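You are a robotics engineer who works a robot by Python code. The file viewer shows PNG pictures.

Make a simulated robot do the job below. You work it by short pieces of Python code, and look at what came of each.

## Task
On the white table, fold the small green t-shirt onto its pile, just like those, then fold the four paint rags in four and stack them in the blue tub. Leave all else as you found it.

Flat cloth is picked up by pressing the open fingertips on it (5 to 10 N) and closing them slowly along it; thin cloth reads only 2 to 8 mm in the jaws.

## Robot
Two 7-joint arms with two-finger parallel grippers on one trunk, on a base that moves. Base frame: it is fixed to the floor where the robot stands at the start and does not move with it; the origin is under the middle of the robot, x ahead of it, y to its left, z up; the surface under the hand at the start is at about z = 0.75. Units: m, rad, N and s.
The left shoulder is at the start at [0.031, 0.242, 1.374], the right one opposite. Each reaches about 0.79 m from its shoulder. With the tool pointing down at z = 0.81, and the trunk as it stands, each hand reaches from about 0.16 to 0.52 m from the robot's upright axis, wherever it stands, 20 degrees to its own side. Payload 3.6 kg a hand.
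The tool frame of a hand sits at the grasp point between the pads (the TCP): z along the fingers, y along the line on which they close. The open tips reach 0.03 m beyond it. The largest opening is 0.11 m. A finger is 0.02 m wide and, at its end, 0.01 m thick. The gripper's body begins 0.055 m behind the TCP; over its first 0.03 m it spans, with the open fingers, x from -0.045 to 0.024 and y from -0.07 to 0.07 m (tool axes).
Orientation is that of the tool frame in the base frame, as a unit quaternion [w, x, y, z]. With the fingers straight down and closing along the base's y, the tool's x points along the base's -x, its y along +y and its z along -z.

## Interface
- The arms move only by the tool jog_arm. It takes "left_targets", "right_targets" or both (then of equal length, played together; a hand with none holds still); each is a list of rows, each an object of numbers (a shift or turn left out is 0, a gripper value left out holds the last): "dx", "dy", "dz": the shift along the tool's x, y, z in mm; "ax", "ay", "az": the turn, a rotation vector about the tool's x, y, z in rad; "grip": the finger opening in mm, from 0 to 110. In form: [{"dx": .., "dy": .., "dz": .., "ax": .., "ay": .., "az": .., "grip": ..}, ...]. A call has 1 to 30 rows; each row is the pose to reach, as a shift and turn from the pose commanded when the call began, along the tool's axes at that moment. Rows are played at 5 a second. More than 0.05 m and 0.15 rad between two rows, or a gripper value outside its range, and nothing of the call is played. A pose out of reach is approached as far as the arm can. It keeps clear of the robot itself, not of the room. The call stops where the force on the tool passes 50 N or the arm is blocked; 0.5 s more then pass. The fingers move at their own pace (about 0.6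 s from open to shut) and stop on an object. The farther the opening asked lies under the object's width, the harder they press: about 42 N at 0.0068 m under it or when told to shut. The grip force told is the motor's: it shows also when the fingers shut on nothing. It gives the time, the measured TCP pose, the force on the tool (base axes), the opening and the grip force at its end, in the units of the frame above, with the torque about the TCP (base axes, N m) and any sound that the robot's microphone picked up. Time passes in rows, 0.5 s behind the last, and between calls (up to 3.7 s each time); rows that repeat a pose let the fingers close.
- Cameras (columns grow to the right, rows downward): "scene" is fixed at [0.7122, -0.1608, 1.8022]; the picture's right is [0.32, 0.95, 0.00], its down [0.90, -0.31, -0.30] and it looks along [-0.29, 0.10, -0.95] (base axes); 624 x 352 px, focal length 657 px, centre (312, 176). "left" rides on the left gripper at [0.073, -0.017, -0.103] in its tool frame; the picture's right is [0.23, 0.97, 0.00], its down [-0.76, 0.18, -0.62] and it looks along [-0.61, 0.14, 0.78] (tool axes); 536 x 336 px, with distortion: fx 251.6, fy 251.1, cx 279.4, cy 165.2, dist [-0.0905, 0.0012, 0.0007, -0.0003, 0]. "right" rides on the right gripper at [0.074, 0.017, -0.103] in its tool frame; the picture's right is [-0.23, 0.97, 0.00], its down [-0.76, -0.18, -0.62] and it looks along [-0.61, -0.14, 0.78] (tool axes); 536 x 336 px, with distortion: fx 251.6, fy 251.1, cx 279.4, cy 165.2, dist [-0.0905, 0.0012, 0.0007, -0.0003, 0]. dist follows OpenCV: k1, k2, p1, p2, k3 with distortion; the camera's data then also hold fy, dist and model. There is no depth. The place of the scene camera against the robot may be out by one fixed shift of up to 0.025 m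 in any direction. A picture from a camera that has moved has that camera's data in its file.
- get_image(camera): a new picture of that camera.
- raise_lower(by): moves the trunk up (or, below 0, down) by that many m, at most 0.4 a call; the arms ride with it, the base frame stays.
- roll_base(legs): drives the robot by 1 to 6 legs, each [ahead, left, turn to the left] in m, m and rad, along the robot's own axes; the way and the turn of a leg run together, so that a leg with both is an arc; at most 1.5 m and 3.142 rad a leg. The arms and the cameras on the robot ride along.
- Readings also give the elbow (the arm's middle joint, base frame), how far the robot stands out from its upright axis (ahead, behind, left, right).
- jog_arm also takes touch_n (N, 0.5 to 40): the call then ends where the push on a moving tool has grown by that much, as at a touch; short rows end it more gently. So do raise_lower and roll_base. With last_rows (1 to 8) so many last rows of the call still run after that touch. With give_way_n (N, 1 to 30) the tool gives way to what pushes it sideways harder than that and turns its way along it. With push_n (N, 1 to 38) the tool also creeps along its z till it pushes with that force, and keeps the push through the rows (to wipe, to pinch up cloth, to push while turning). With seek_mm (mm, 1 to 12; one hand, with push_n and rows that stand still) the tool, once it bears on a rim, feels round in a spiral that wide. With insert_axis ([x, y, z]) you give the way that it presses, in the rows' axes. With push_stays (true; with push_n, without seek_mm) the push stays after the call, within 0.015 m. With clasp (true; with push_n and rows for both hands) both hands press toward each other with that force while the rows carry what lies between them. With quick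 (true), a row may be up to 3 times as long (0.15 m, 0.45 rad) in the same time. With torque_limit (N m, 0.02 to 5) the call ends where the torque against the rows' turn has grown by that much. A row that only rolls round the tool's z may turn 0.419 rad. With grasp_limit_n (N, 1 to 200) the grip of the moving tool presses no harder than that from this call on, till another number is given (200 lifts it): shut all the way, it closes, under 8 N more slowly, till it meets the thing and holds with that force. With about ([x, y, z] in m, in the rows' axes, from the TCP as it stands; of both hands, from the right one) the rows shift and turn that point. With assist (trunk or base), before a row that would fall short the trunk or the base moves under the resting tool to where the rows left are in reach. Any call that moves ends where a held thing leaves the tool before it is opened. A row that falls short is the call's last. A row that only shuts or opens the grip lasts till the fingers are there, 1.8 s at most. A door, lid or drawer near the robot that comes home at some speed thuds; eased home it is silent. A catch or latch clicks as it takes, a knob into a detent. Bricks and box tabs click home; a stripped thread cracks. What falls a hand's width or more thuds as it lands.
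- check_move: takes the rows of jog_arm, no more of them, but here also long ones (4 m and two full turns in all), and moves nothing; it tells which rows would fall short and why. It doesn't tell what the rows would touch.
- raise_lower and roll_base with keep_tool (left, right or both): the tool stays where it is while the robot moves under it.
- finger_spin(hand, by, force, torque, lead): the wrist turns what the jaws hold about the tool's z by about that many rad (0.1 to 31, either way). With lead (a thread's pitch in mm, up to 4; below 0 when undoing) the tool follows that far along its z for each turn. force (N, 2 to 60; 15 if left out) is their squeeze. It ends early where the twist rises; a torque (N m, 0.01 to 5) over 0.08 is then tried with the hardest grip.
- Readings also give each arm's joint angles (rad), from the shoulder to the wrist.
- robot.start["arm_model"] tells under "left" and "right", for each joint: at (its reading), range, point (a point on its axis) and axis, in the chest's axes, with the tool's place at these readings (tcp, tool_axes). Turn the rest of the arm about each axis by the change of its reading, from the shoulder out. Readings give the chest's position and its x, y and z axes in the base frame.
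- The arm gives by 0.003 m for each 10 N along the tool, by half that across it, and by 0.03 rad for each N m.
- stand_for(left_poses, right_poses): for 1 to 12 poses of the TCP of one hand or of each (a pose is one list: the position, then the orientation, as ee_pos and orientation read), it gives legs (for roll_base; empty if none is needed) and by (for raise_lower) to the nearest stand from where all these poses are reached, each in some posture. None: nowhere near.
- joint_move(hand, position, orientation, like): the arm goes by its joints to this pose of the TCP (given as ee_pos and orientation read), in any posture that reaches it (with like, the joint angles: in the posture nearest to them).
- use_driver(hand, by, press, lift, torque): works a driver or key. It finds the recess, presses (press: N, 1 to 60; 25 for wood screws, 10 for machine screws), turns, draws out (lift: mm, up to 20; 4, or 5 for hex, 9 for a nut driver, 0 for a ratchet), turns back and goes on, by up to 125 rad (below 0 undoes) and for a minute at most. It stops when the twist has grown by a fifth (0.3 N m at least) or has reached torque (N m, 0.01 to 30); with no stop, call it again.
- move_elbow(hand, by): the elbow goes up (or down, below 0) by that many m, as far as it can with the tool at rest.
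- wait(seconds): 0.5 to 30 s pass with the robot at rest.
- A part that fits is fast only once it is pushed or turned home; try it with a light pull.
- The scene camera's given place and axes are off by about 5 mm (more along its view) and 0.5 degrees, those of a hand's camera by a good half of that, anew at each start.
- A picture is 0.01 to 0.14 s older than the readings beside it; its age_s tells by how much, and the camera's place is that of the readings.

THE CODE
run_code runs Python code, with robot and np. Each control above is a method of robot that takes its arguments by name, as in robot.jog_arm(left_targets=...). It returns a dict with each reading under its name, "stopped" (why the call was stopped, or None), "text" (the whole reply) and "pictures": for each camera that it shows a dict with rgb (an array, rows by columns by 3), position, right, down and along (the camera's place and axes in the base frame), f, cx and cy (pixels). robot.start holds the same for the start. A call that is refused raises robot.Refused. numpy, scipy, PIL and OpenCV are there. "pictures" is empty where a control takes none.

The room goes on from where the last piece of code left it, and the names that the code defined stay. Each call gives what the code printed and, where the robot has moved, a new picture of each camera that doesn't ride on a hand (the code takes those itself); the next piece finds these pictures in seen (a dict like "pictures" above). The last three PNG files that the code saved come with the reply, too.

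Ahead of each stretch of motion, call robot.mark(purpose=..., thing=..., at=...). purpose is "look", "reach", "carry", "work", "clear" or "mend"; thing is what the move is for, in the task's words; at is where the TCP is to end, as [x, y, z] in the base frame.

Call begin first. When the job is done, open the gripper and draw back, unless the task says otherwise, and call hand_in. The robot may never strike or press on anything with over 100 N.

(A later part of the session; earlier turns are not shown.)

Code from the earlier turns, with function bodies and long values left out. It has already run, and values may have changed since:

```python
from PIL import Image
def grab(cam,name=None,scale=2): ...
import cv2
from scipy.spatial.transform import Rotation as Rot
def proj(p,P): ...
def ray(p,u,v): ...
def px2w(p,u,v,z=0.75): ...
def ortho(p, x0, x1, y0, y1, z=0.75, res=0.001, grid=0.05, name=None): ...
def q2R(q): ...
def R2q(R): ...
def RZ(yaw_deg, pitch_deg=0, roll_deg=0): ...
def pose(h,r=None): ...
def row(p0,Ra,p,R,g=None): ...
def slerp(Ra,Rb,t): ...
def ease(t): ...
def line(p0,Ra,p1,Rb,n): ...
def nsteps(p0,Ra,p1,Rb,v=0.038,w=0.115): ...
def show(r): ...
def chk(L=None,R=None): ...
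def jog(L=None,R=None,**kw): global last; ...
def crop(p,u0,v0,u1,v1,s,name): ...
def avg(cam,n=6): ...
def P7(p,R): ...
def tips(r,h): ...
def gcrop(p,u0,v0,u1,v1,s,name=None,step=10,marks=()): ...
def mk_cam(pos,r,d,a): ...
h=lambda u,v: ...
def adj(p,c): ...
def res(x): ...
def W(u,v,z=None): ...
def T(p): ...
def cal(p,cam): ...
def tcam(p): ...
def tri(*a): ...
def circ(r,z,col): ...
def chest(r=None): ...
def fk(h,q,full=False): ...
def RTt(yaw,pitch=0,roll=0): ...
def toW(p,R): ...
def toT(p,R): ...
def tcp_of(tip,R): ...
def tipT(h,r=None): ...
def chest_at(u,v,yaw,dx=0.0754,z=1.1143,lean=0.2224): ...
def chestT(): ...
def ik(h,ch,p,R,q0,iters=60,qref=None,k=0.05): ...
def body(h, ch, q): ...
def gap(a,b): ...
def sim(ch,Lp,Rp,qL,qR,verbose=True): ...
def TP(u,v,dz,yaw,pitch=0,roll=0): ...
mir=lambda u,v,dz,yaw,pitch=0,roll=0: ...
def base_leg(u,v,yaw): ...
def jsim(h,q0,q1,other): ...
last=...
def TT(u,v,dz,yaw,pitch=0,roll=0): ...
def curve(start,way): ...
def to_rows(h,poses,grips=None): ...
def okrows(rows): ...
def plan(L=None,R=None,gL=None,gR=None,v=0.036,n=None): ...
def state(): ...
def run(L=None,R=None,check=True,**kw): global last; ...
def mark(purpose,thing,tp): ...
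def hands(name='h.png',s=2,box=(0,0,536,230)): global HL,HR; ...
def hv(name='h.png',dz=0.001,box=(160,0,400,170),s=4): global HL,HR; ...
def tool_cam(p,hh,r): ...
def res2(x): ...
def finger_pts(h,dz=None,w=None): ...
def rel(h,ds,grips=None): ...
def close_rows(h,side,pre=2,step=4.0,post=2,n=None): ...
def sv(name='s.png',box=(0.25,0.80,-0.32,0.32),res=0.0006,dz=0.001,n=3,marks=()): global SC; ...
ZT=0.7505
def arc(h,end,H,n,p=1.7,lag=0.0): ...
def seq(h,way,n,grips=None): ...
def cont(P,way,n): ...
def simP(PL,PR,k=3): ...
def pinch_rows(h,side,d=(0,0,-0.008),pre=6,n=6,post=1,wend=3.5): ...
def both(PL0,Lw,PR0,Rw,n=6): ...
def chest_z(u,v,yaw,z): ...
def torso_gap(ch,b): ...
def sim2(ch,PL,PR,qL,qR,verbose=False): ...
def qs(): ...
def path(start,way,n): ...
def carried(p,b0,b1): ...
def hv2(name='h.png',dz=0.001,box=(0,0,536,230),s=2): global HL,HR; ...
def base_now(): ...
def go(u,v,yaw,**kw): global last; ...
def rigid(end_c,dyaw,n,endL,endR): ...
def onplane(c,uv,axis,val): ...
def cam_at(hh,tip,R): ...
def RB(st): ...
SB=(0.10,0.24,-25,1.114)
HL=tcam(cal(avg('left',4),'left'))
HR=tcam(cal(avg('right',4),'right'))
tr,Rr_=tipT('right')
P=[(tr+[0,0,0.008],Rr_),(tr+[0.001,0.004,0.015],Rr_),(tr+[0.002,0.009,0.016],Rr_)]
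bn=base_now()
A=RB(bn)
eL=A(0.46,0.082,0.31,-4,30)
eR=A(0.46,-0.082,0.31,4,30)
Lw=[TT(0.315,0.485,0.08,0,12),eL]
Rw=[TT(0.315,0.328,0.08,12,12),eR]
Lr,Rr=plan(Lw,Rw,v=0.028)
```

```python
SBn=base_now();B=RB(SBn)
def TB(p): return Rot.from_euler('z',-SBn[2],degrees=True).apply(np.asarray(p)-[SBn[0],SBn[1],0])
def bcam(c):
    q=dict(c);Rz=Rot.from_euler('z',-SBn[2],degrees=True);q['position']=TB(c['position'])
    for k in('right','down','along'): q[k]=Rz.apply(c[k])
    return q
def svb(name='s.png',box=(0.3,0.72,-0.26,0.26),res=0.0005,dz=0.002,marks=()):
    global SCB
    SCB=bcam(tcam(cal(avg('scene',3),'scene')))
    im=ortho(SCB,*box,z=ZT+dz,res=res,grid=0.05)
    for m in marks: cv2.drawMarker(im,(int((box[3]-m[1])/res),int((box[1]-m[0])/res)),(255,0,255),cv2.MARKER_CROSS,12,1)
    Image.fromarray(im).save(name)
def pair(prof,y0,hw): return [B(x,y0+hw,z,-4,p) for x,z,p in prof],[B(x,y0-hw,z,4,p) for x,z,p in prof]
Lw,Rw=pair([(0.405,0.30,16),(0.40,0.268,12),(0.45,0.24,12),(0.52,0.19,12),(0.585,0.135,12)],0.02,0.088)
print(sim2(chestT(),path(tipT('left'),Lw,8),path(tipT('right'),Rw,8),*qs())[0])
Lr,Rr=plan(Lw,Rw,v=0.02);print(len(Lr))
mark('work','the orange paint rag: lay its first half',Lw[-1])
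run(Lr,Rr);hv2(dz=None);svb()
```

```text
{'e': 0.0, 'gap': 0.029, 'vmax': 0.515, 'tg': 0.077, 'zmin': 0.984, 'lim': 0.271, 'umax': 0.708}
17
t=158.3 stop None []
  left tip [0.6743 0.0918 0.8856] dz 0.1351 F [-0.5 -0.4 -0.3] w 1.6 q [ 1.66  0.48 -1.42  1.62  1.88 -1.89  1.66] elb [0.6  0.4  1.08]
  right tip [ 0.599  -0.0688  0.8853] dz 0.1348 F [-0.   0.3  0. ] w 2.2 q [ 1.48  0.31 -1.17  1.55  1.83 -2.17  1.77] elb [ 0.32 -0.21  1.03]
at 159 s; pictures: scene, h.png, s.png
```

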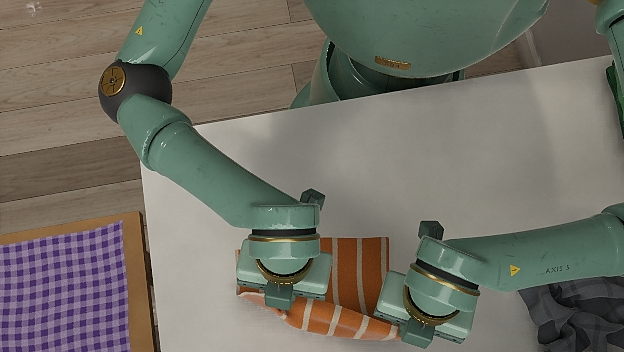

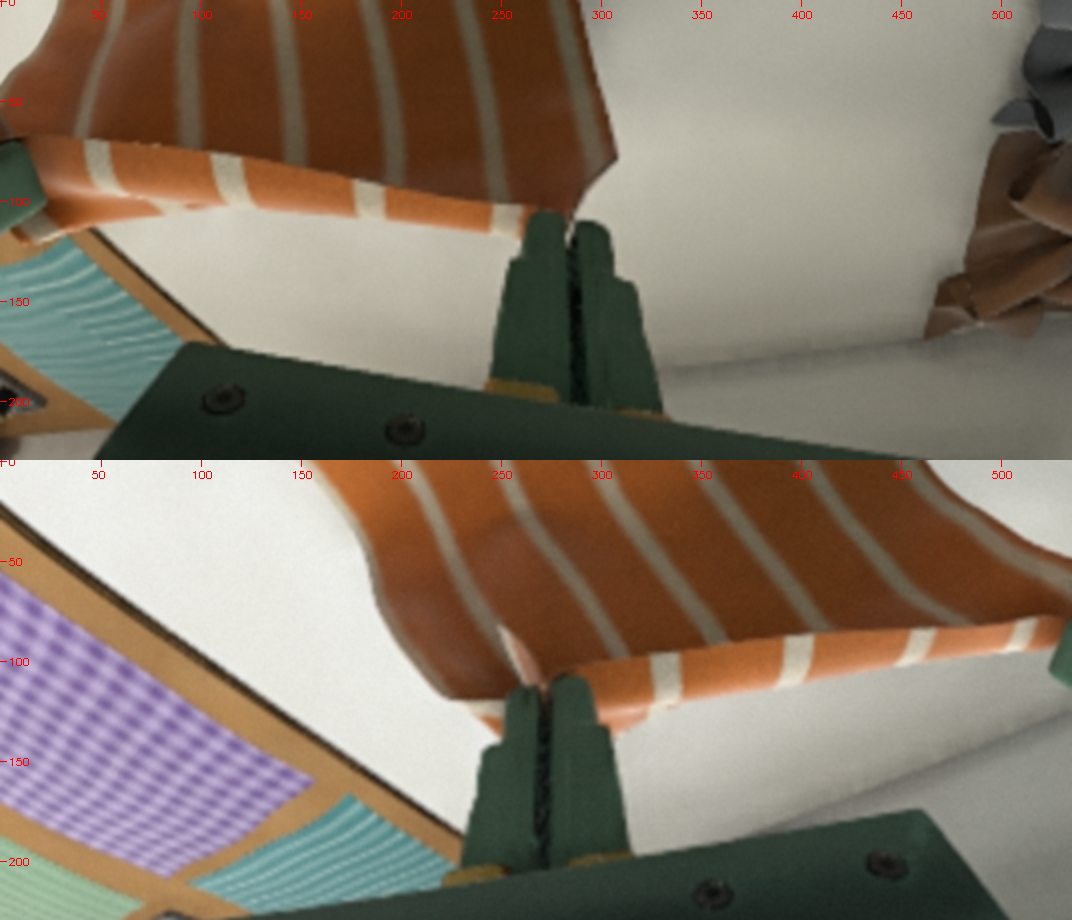

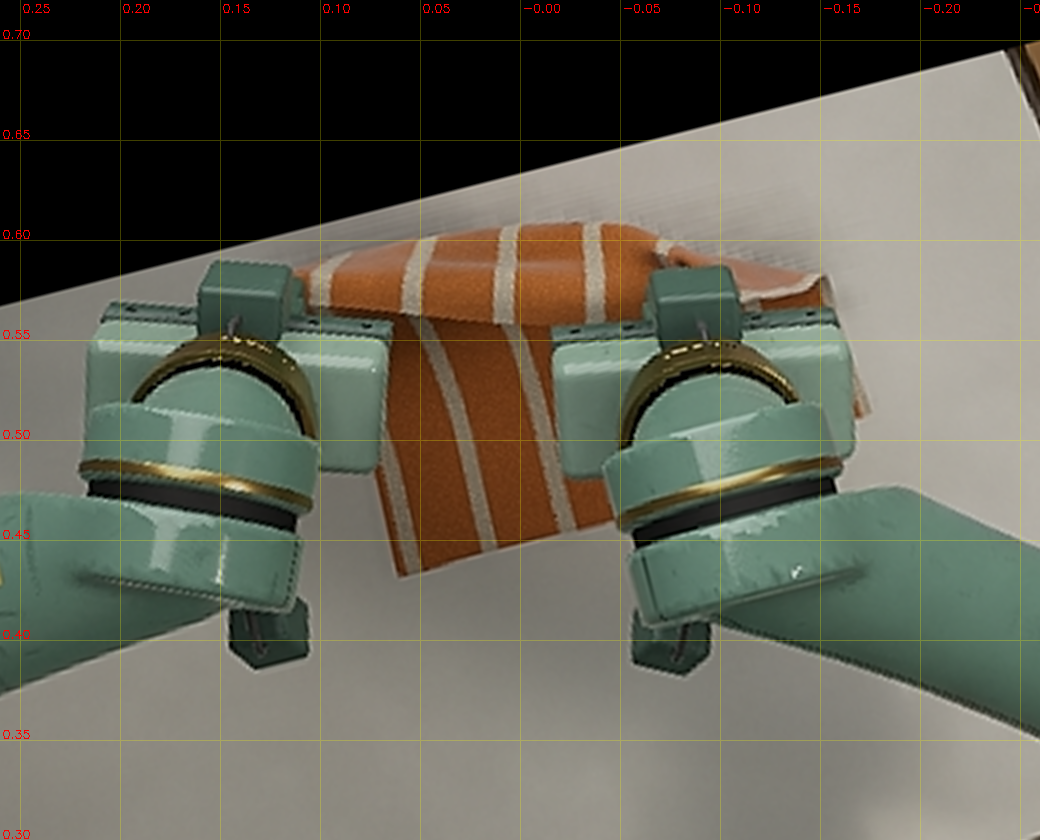

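```python
ew=np.array([-0.325,0.946]);el=np.array([0.946,0.325])
tL=np.array([0.444,0.041]);tR=np.array([0.513,-0.121])
def st(t,a,z,yaw,p): return B(*(t+a*el),z,yaw,p)
Lw=[st(tL,0.115,0.12,10,10),st(tL,0.07,0.08,15,6),st(tL,0.018,0.035,15,3)]
Rw=[st(tR,0.105,0.12,18,10),st(tR,0.07,0.08,23,6),st(tR,0.018,0.035,23,3)]
print(sim2(chestT(),path(tipT('left'),Lw,8),path(tipT('right'),Rw,8),*qs())[0])
Lr,Rr=plan(Lw,Rw,v=0.016);print(len(Lr))
mark('work','the orange paint rag: fold it in half',Lw[-1])
run(Lr,Rr);hv2(dz=None);svb()
```

```text
{'e': 0.0, 'gap': 0.027, 'vmax': 0.478, 'tg': 0.155, 'zmin': 0.906, 'lim': 0.699, 'umax': 0.692}
13
t=161.7 stop None []
  left tip [0.5352 0.088  0.786 ] dz 0.0355 F [ 0.3 -0.5  0.2] w 1.6 q [ 1.54  0.36 -1.62  1.82  1.83 -1.82  2.31] elb [0.59 0.37 1.04]
  right tip [ 0.5305 -0.0879  0.7859] dz 0.0354 F [0.1 0.  0.1] w 2.2 q [ 1.23  0.45 -1.14  1.65  1.78 -2.12  1.37] elb [ 0.27 -0.23  0.97]
at 162 s; pictures: scene, h.png, s.png
```

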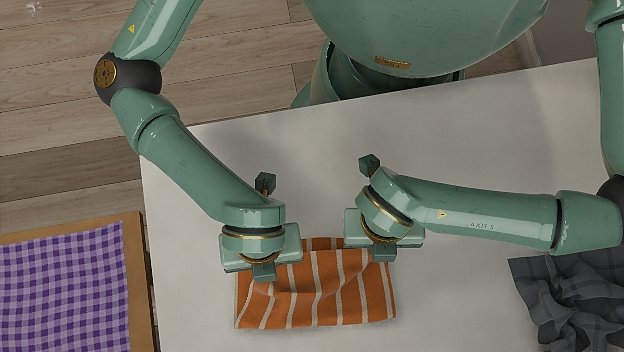

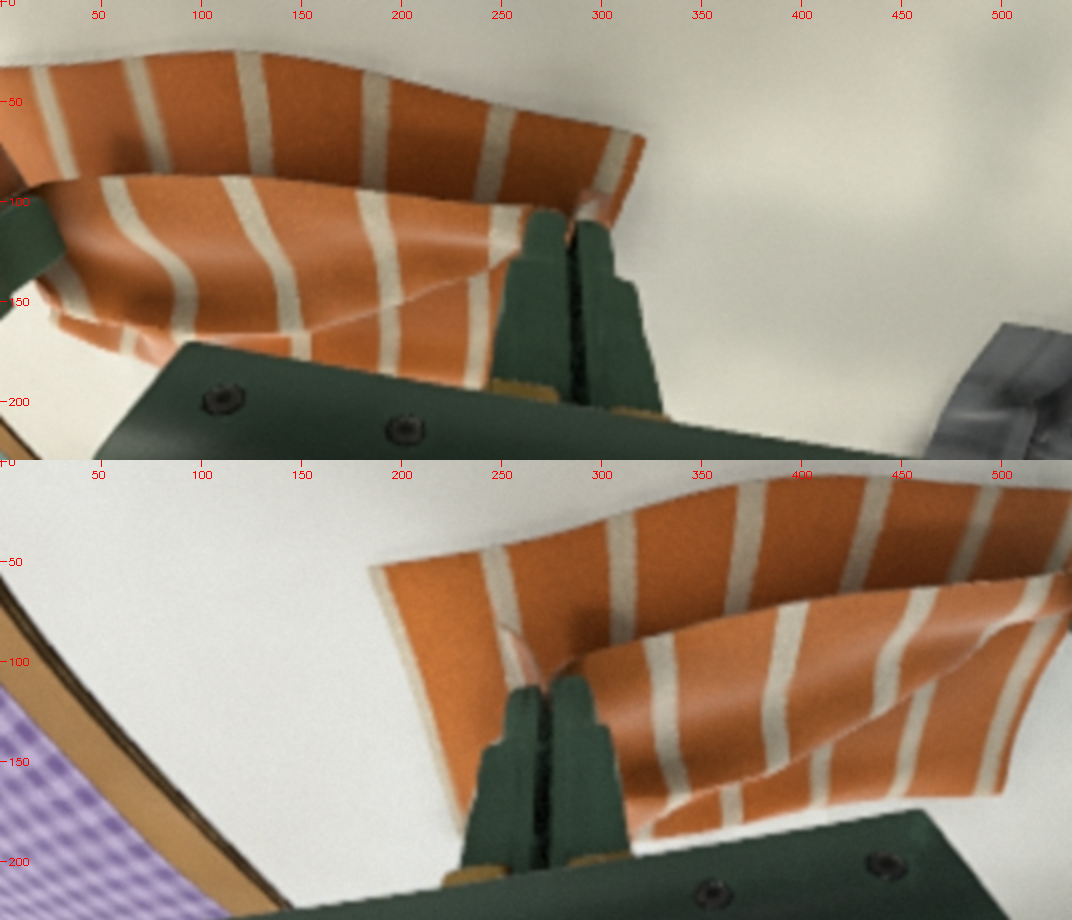

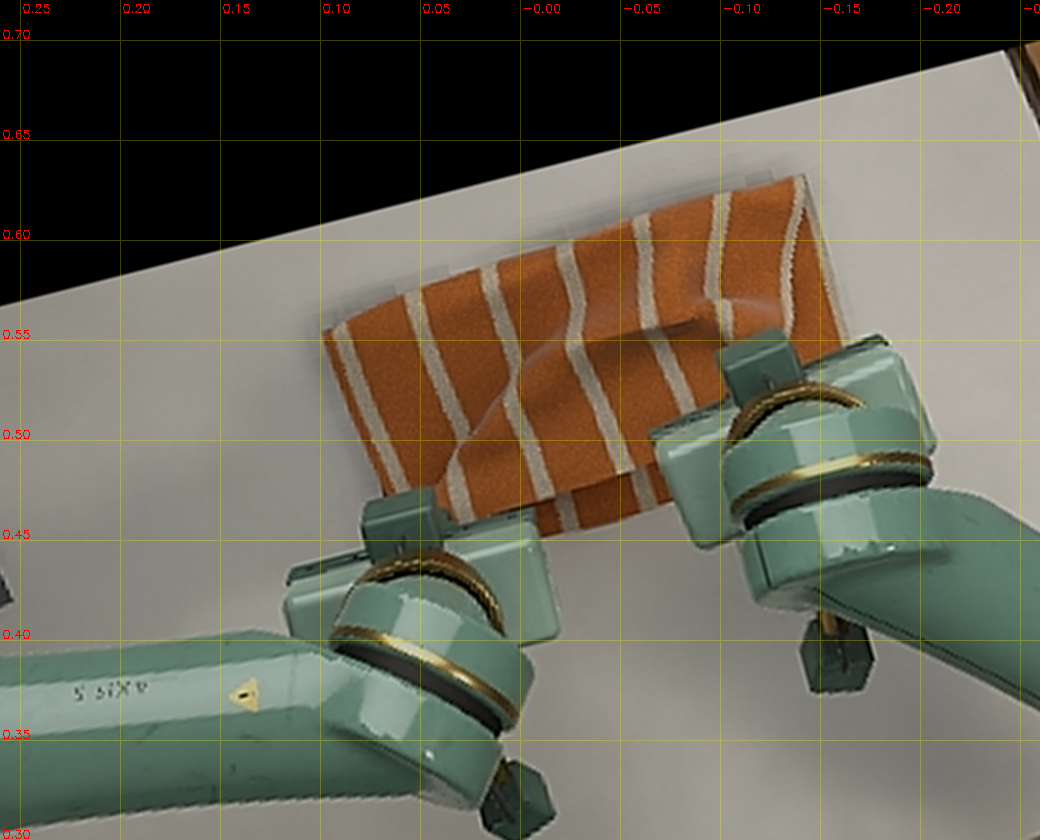

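```python
def pxB(c,uv,dz): return TB(px2w(c,*uv,ZT+dz))[:2]
def tipB(h): return TB(tipT(h)[0])
for nm,c,uvs,dz in(('Lbot',HL,[(322,68),(250,53),(188,35),(124,25)],0.002),('Ltop',HL,[(290,94),(252,102),(185,95),(118,87)],0.033),('Rbot',HR,[(184,53),(246,43),(310,25),(376,10)],0.002),('Rtop',HR,[(249,82),(300,96),(329,87),(396,71)],0.033)):
    print(nm,[(round(float(pxB(c,uv,dz)@el),3),round(float(pxB(c,uv,dz)@ew),3)) for uv in uvs])
for hh in('left','right'): print(hh,tipB(hh)[:2]@el,tipB(hh)[:2]@ew)
print('fold',np.array([0.553,0.098])@el,np.array([0.633,-0.141])@el,np.array([0.553,0.098])@ew,np.array([0.633,-0.141])@ew)
```

```text
Lbot [(0.425, -0.082), (0.423, -0.128), (0.417, -0.166), (0.416, -0.206)]
Ltop [(0.432, -0.102), (0.44, -0.123), (0.441, -0.161), (0.441, -0.199)]
Rbot [(0.422, -0.333), (0.423, -0.293), (0.419, -0.254), (0.416, -0.215)]
Rtop [(0.436, -0.292), (0.449, -0.265), (0.446, -0.249), (0.442, -0.212)]
left 0.45094707704497955 -0.10551546489991777
right 0.46460881553018285 -0.28103991315348553
fold 0.554988 0.552993 -0.08701700000000002 -0.339111
at 162 s; pictures: none, as the robot has not moved
```

```python
def LW(l,w,dz,yaw,p=0,r=0): return B(*(l*el+w*ew),dz,yaw,p,r)
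eL=LW(0.431,-0.110,0.008,15,6);eR=LW(0.441,-0.286,0.006,23,6)
PL=seq('left',[eL],4);PR=seq('right',[eR],4)
yl=eL[1].apply([0,1,0]);yr=eR[1].apply([0,1,0])
PL+=[(eL[0]+yl*0.006,eL[1]),(eL[0]+yl*0.012,eL[1]),(eL[0]+yl*0.014+[0,0,0.004],eL[1]),(eL[0]+yl*0.014+[0,0,0.025],eL[1])]
PR+=[(eR[0]-yr*0.009,eR[1]),(eR[0]-yr*0.019,eR[1]),(eR[0]-yr*0.023+[0,0,0.004],eR[1]),(eR[0]-yr*0.023+[0,0,0.025],eR[1])]
PL,PR=both(PL,[LW(0.45,-0.09,0.08,17,18)],PR,[LW(0.42,-0.36,0.08,45,12),LW(0.44,-0.41,0.09,80,22)],5)
n=len(PL)
mark('work','the orange paint rag: fold it in half',eL)
run(to_rows('left',PL,[None]*4+[14,26]+[30]*(n-6)),to_rows('right',PR,[None]*4+[20,40]+[48]*(n-6)))
hv2(dz=None);svb()
```

```text
t=165.6 stop None []
  left tip [0.5357 0.1037 0.8301] dz 0.0796 F [0.1 0.1 0.5] w 30.4 q [ 1.71  0.36 -1.73  2.05  1.76 -1.93  2.65] elb [0.6  0.37 1.08]
  right tip [ 0.4927 -0.2137  0.8413] dz 0.0908 F [-0.1  0.2  0.1] w 48.0 q [ 1.04  0.8  -0.68  1.67  2.   -1.98 -0.14] elb [ 0.17 -0.29  0.97]
at 166 s; pictures: scene, h.png, s.png
```

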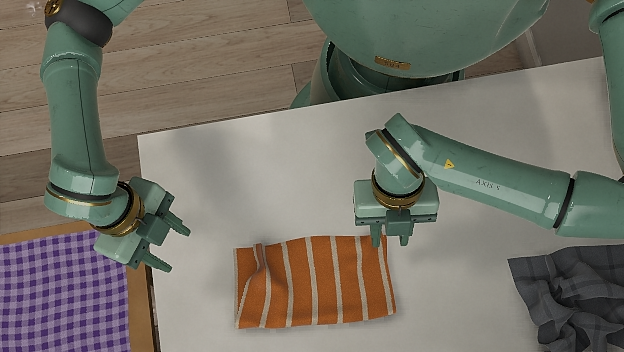

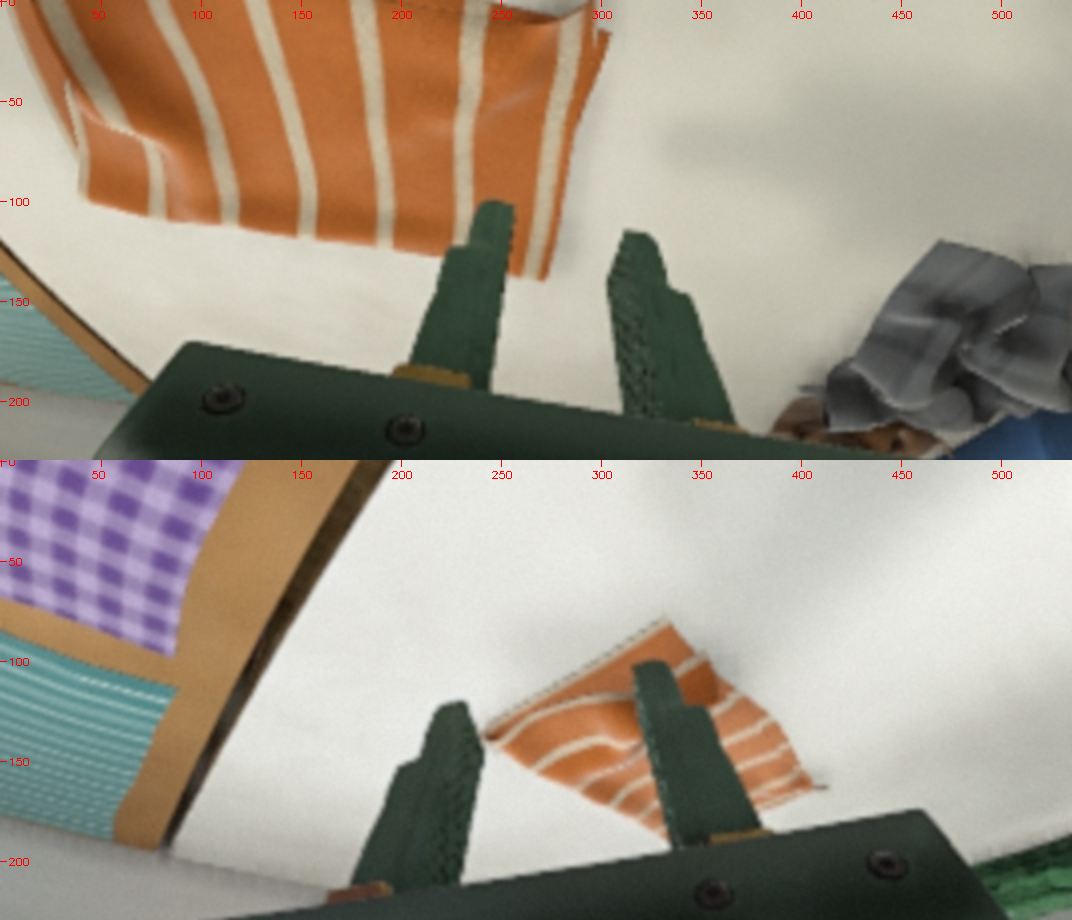

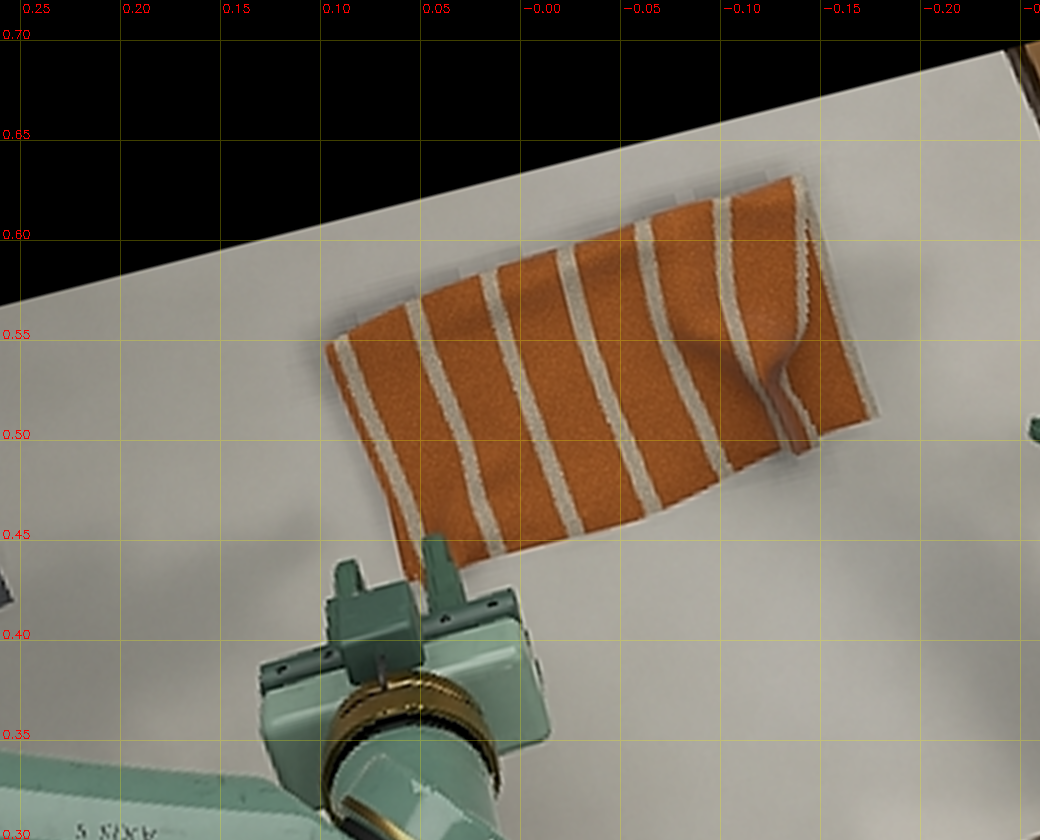

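```python
hvp=LW(0.485,-0.211,0.019,19.3,22)
Lw=[LW(0.478,-0.18,0.06,19,21),hvp]
Lr,_=plan(Lw,None,gL=48,v=0.025)
mark('reach','the orange paint rag: middle of the strip',hvp)
run(Lr,None)
mark('work','the orange paint rag: pinch its middle',hvp)
run(pinch_rows('left',0,(0,0,-0.008),n=9),None,push_n=9)
hv2(dz=None);svb();print(last['left_grip_force'])
```

```text
t=167.3 stop None []
  left tip [ 0.5587 -0.0216  0.7696] dz 0.0191 F [ 0.1 -0.1  0.3] w 48.6 q [ 1.54 -0.01 -1.72  1.44  1.54 -1.83  2.45] elb [0.55 0.26 1.03]
  right tip [ 0.4926 -0.2137  0.8409] dz 0.0904 F [ 0.1  0.1 -0.1] w 48.0 q [ 1.04  0.8  -0.68  1.67  2.   -1.97 -0.14] elb [ 0.17 -0.29  0.97]
t=170.8 stop None []
  left tip [ 0.5636 -0.0216  0.754 ] dz 0.0035 F [ 0.9 -0.4 10.5] w 9.9 q [ 1.51 -0.01 -1.73  1.41  1.48 -1.79  2.42] elb [0.55 0.26 1.02]
  right tip [ 0.4922 -0.2135  0.8412] dz 0.0907 F [-0.   0.1 -0.1] w 48.0 q [ 1.04  0.8  -0.68  1.67  2.   -1.97 -0.14] elb [ 0.17 -0.29  0.97]
40.2
at 171 s; pictures: scene, h.png, s.png
```

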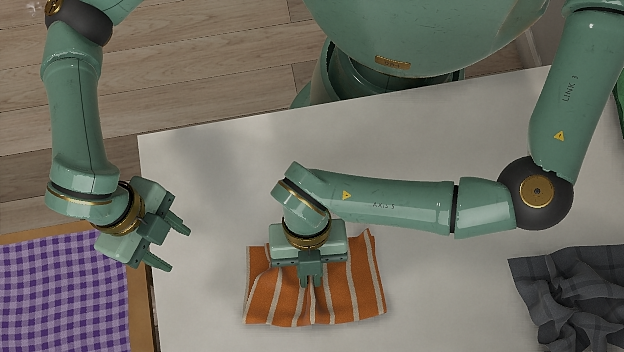

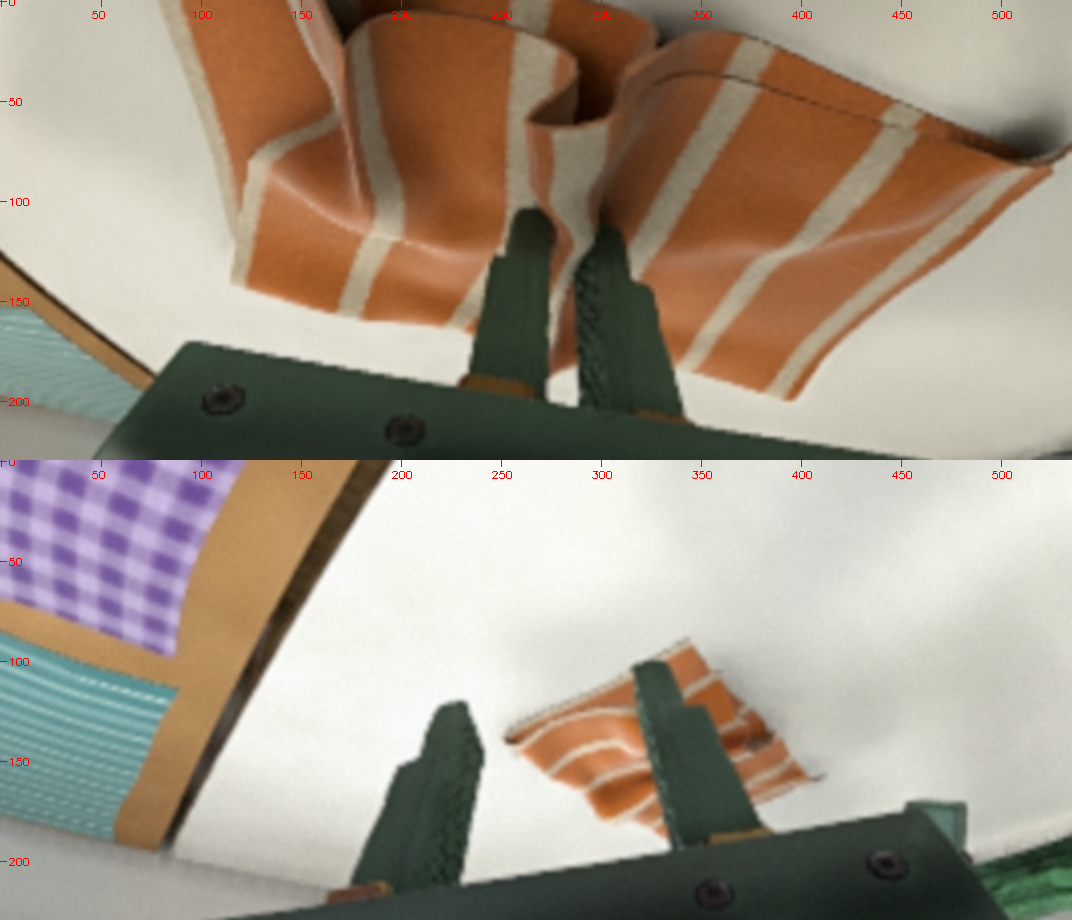

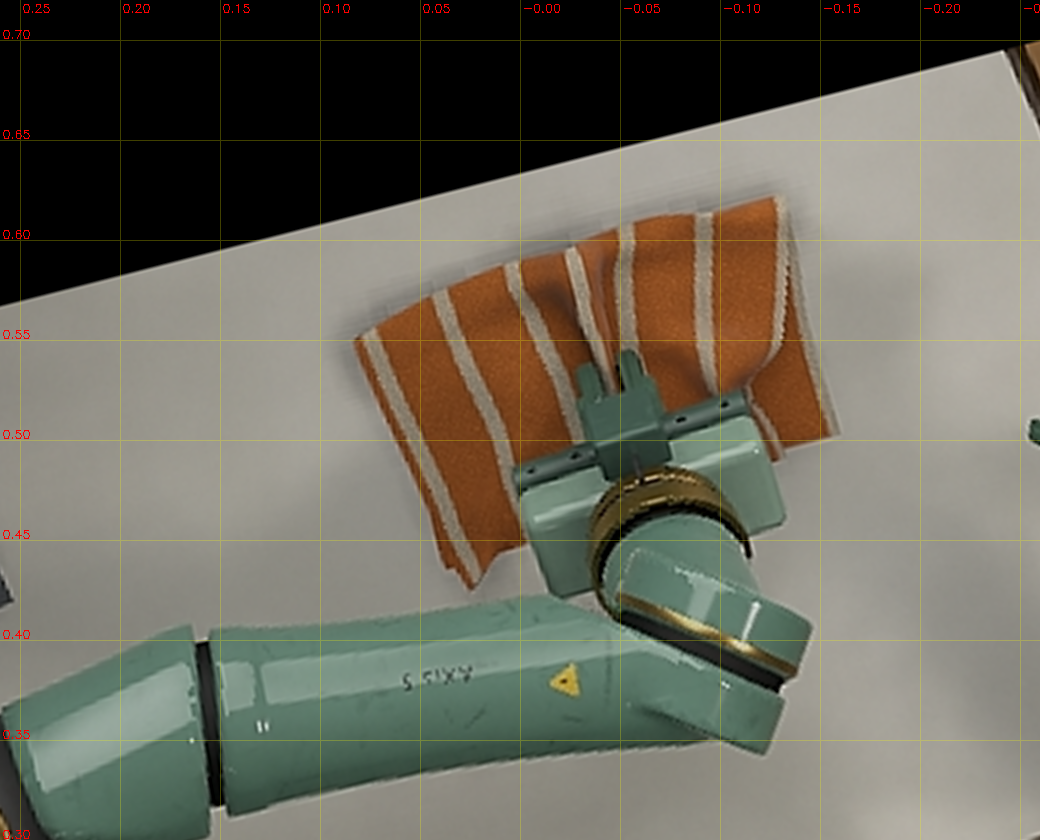

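```python
up=LW(0.492,-0.208,0.165,19.3,22)
Lr,_=plan([up],None,v=0.018)
mark('work','the orange paint rag: fold it in four',up)
run(Lr,None)
hv2(dz=None,box=(0,0,536,260));gcrop(avg('scene',3),200,180,420,352,5,'a.png')
```

```text
t=173.0 stop None []
  left tip [ 0.5663 -0.0187  0.9118] dz 0.1613 F [-0.2 -0.2 -0.1] w 9.6 q [ 1.83  0.03 -1.6   1.56  1.92 -2.02  2.52] elb [0.57 0.27 1.12]
  right tip [ 0.4926 -0.2137  0.8408] dz 0.0903 F [0.1 0.2 0. ] w 48.0 q [ 1.04  0.8  -0.68  1.67  2.   -1.97 -0.14] elb [ 0.17 -0.29  0.97]
at 174 s; pictures: scene, h.png, a.png
```

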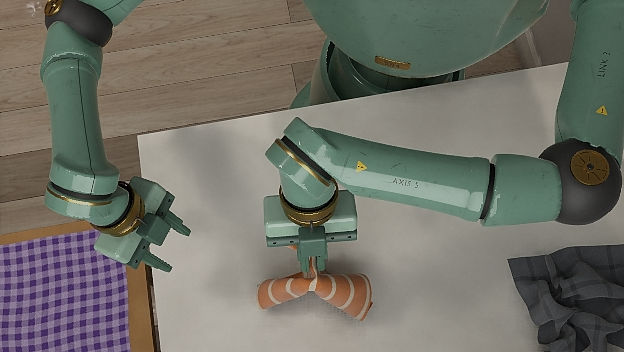

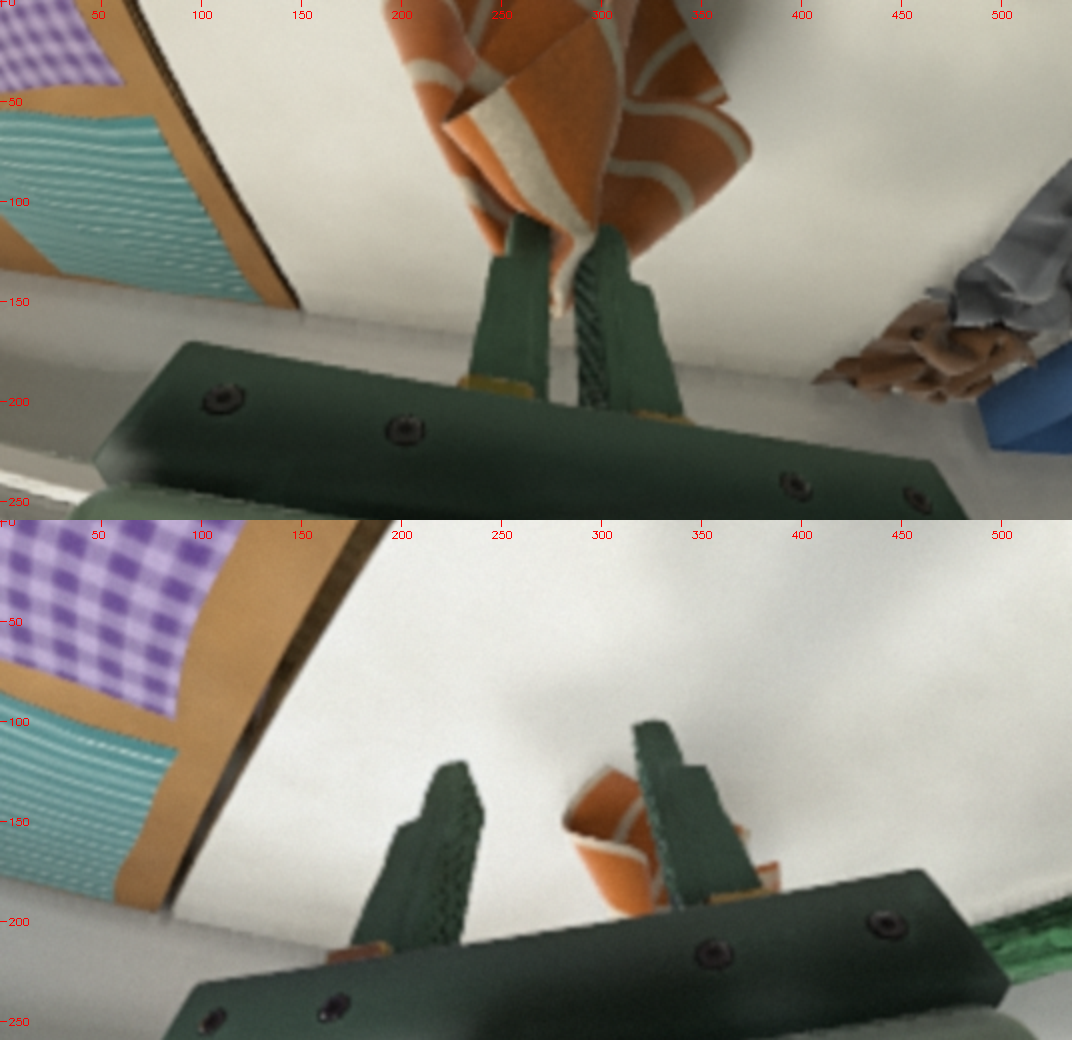

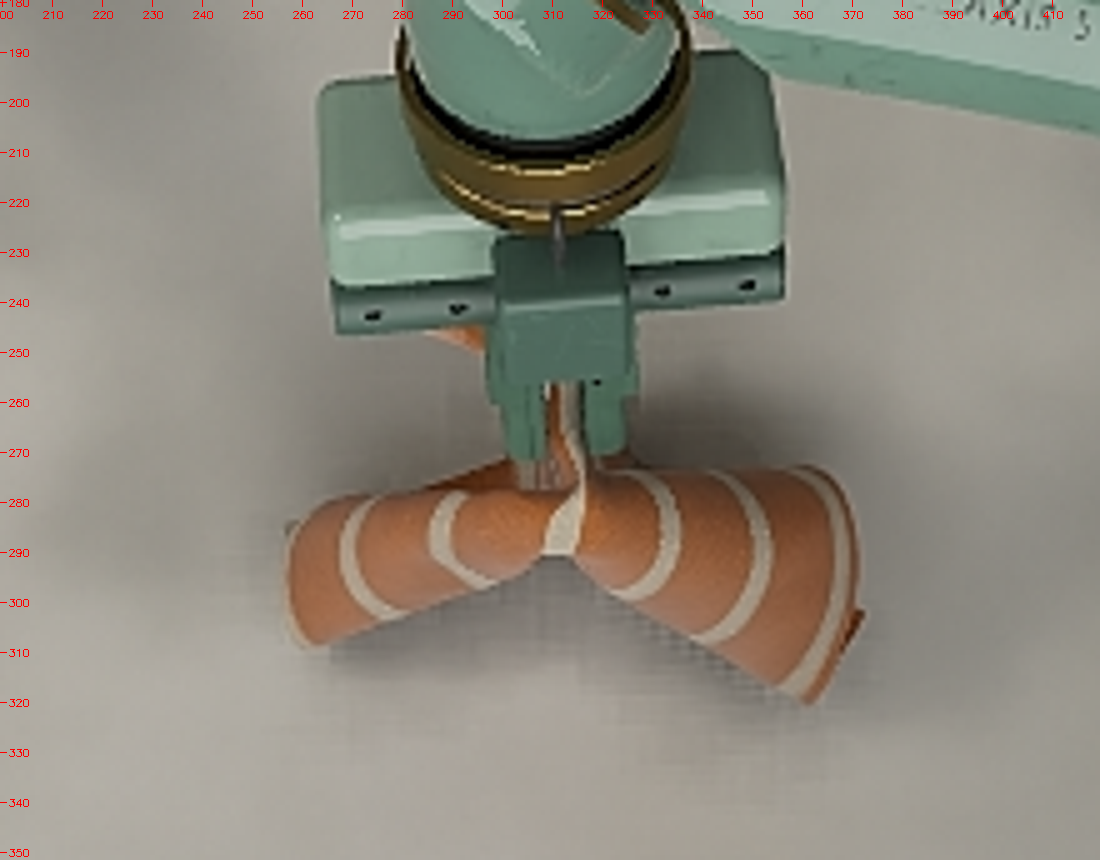

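```python
way=[LW(0.485,-0.208,0.125,19.3,22),LW(0.505,-0.208,0.08,19.3,22),LW(0.503,-0.208,0.035,19.3,22),LW(0.497,-0.208,0.010,19.3,22)]
Lr,_=plan(way,None,v=0.016)
mark('mend','the orange paint rag: lay it back as a strip',way[-1])
run(Lr,None)
hv2(dz=None);svb()
```

```text
t=176.0 stop None []
  left tip [ 0.5705 -0.0174  0.7599] dz 0.0094 F [0.4 0.4 1.1] w 9.6 q [ 1.52  0.   -1.71  1.42  1.52 -1.8   2.41] elb [0.55 0.27 1.02]
  right tip [ 0.4926 -0.2137  0.8408] dz 0.0903 F [0. 0. 0.] w 48.0 q [ 1.04  0.8  -0.68  1.67  2.   -1.98 -0.14] elb [ 0.17 -0.29  0.97]
at 176 s; pictures: scene, h.png, s.png
```

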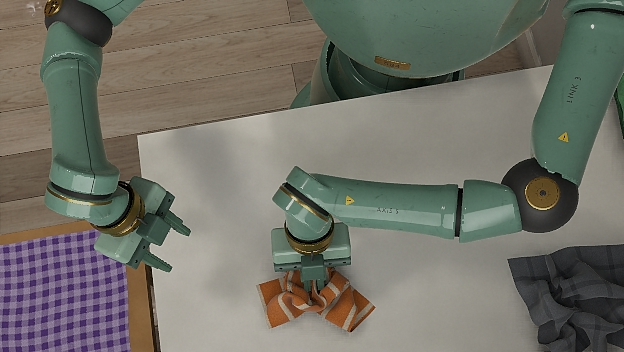

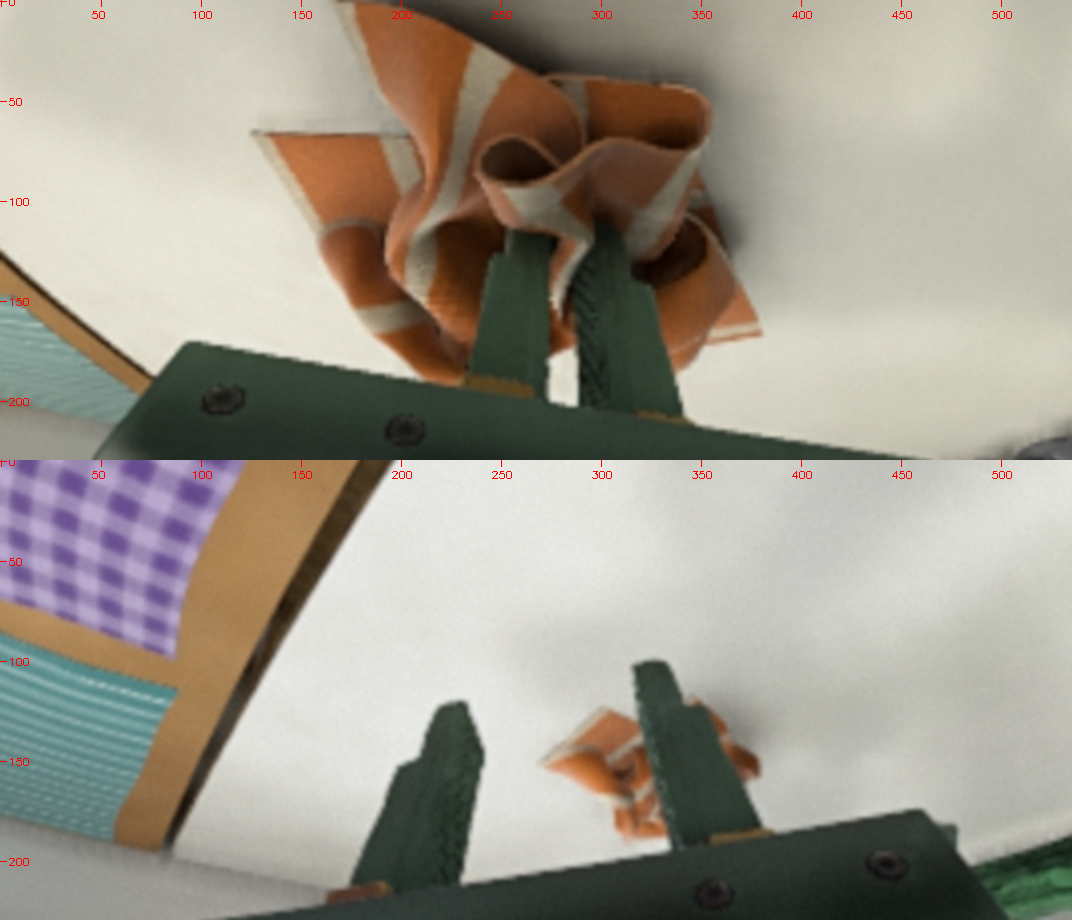

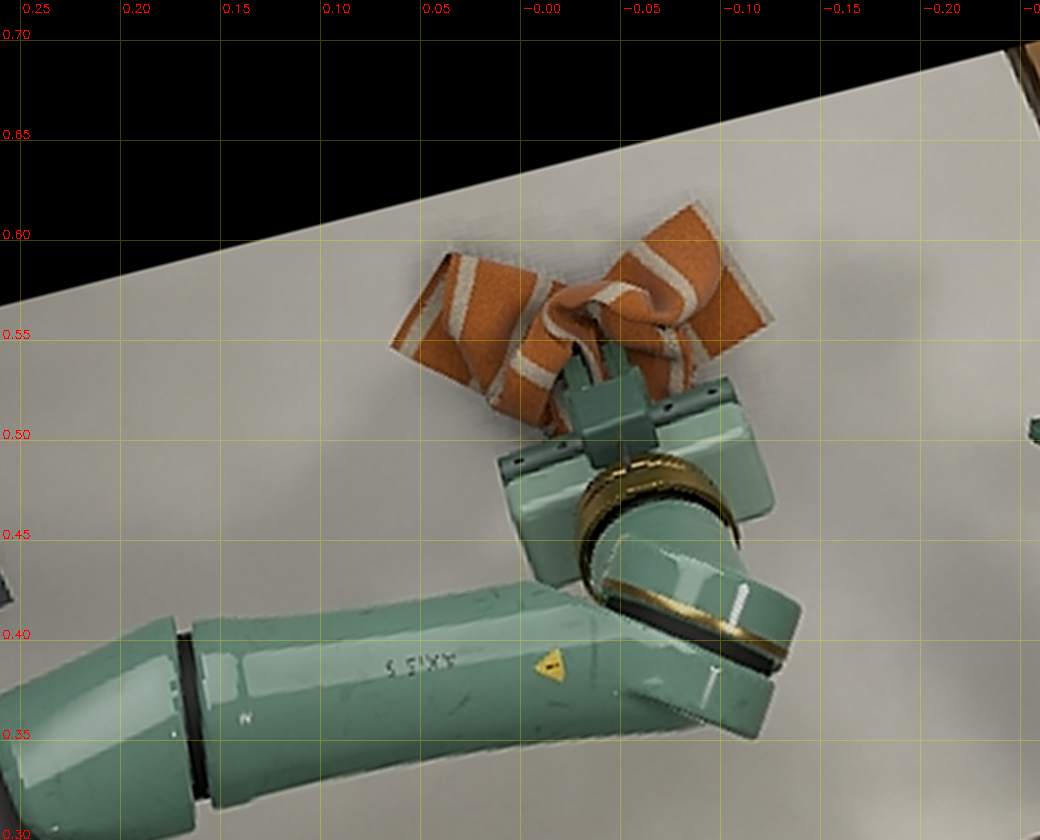

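```python
tl,Rl=tipT('left')
PL=[(tl+[0,0,0.002],Rl),(tl+[0,0,0.02],Rl)]
PL,_=both(PL,[LW(0.47,-0.17,0.075,12,20),LW(0.47,-0.04,0.085,-5,18)],None,None,5)
mark('mend','the orange paint rag: take the ends of its fold',PL[-1])
run(to_rows('left',PL,[24]+[40]*(len(PL)-1)),None)
hv2(dz=None);sv(box=(0.45,0.70,-0.17,0.13),res=0.0003,dz=0.004)
```

```text
t=178.1 stop None []
  left tip [0.5612 0.1504 0.8355] dz 0.0850 F [-0.1 -0.   0. ] w 39.7 q [ 1.62  0.65 -1.62  2.22  1.62 -1.82  2.08] elb [0.6  0.46 1.06]
  right tip [ 0.4925 -0.2137  0.8404] dz 0.0899 F [0.1 0.2 0.1] w 48.0 q [ 1.04  0.8  -0.68  1.67  2.   -1.98 -0.14] elb [ 0.17 -0.29  0.97]
at 178 s; pictures: scene, h.png, s.png
```

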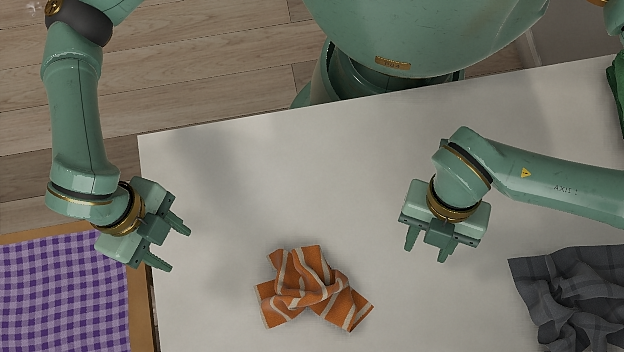

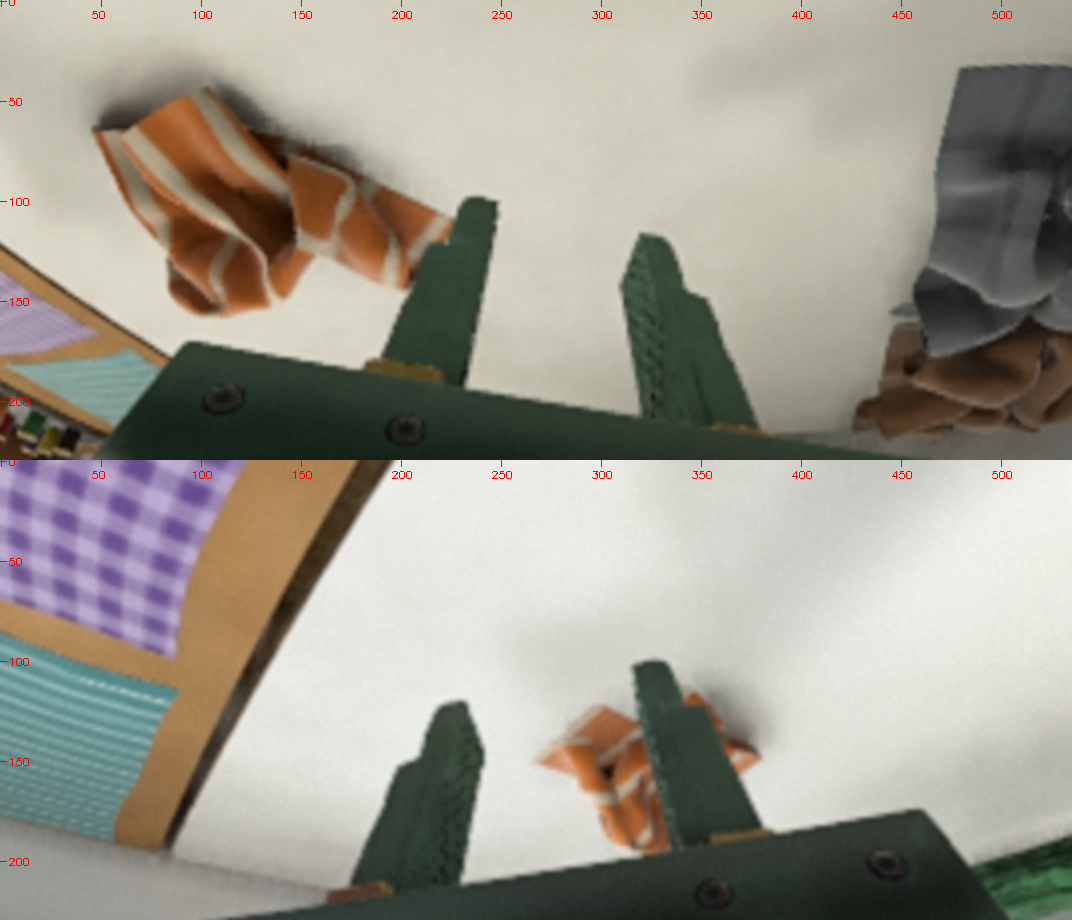

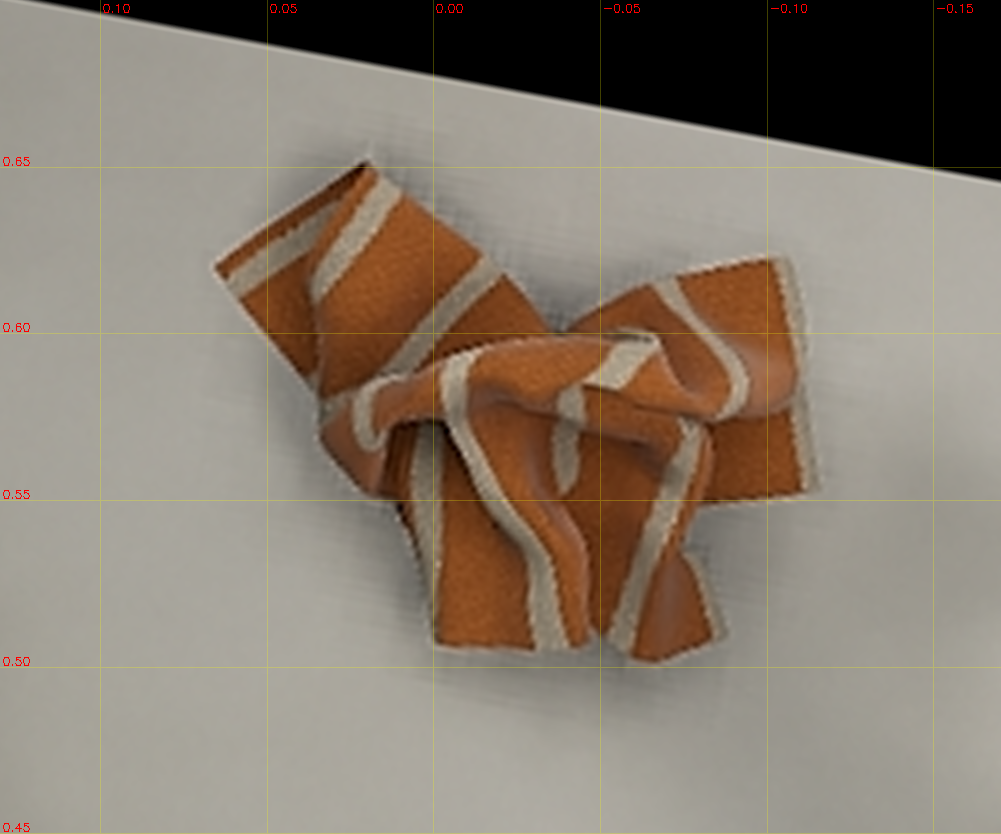

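```python
hvp=TT(0.513,-0.076,0.035,50,15)
_,Rr=plan(None,[TT(0.505,-0.10,0.07,52,17),hvp],gR=42,v=0.028)
mark('mend','the orange paint rag: its top corner',hvp)
run(None,Rr)
hv2(dz=0.002)
```

```text
t=179.7 stop None []
  left tip [0.5613 0.1507 0.8355] dz 0.0850 F [-0.1  0.2 -0.1] w 39.7 q [ 1.62  0.65 -1.62  2.22  1.62 -1.82  2.07] elb [0.6  0.46 1.06]
  right tip [ 0.5128 -0.0754  0.7854] dz 0.0349 F [-0.   0.1 -0.1] w 41.9 q [ 1.04  0.55 -0.94  1.81  1.71 -1.96  0.31] elb [ 0.22 -0.24  0.93]
at 180 s; pictures: scene, h.png
```

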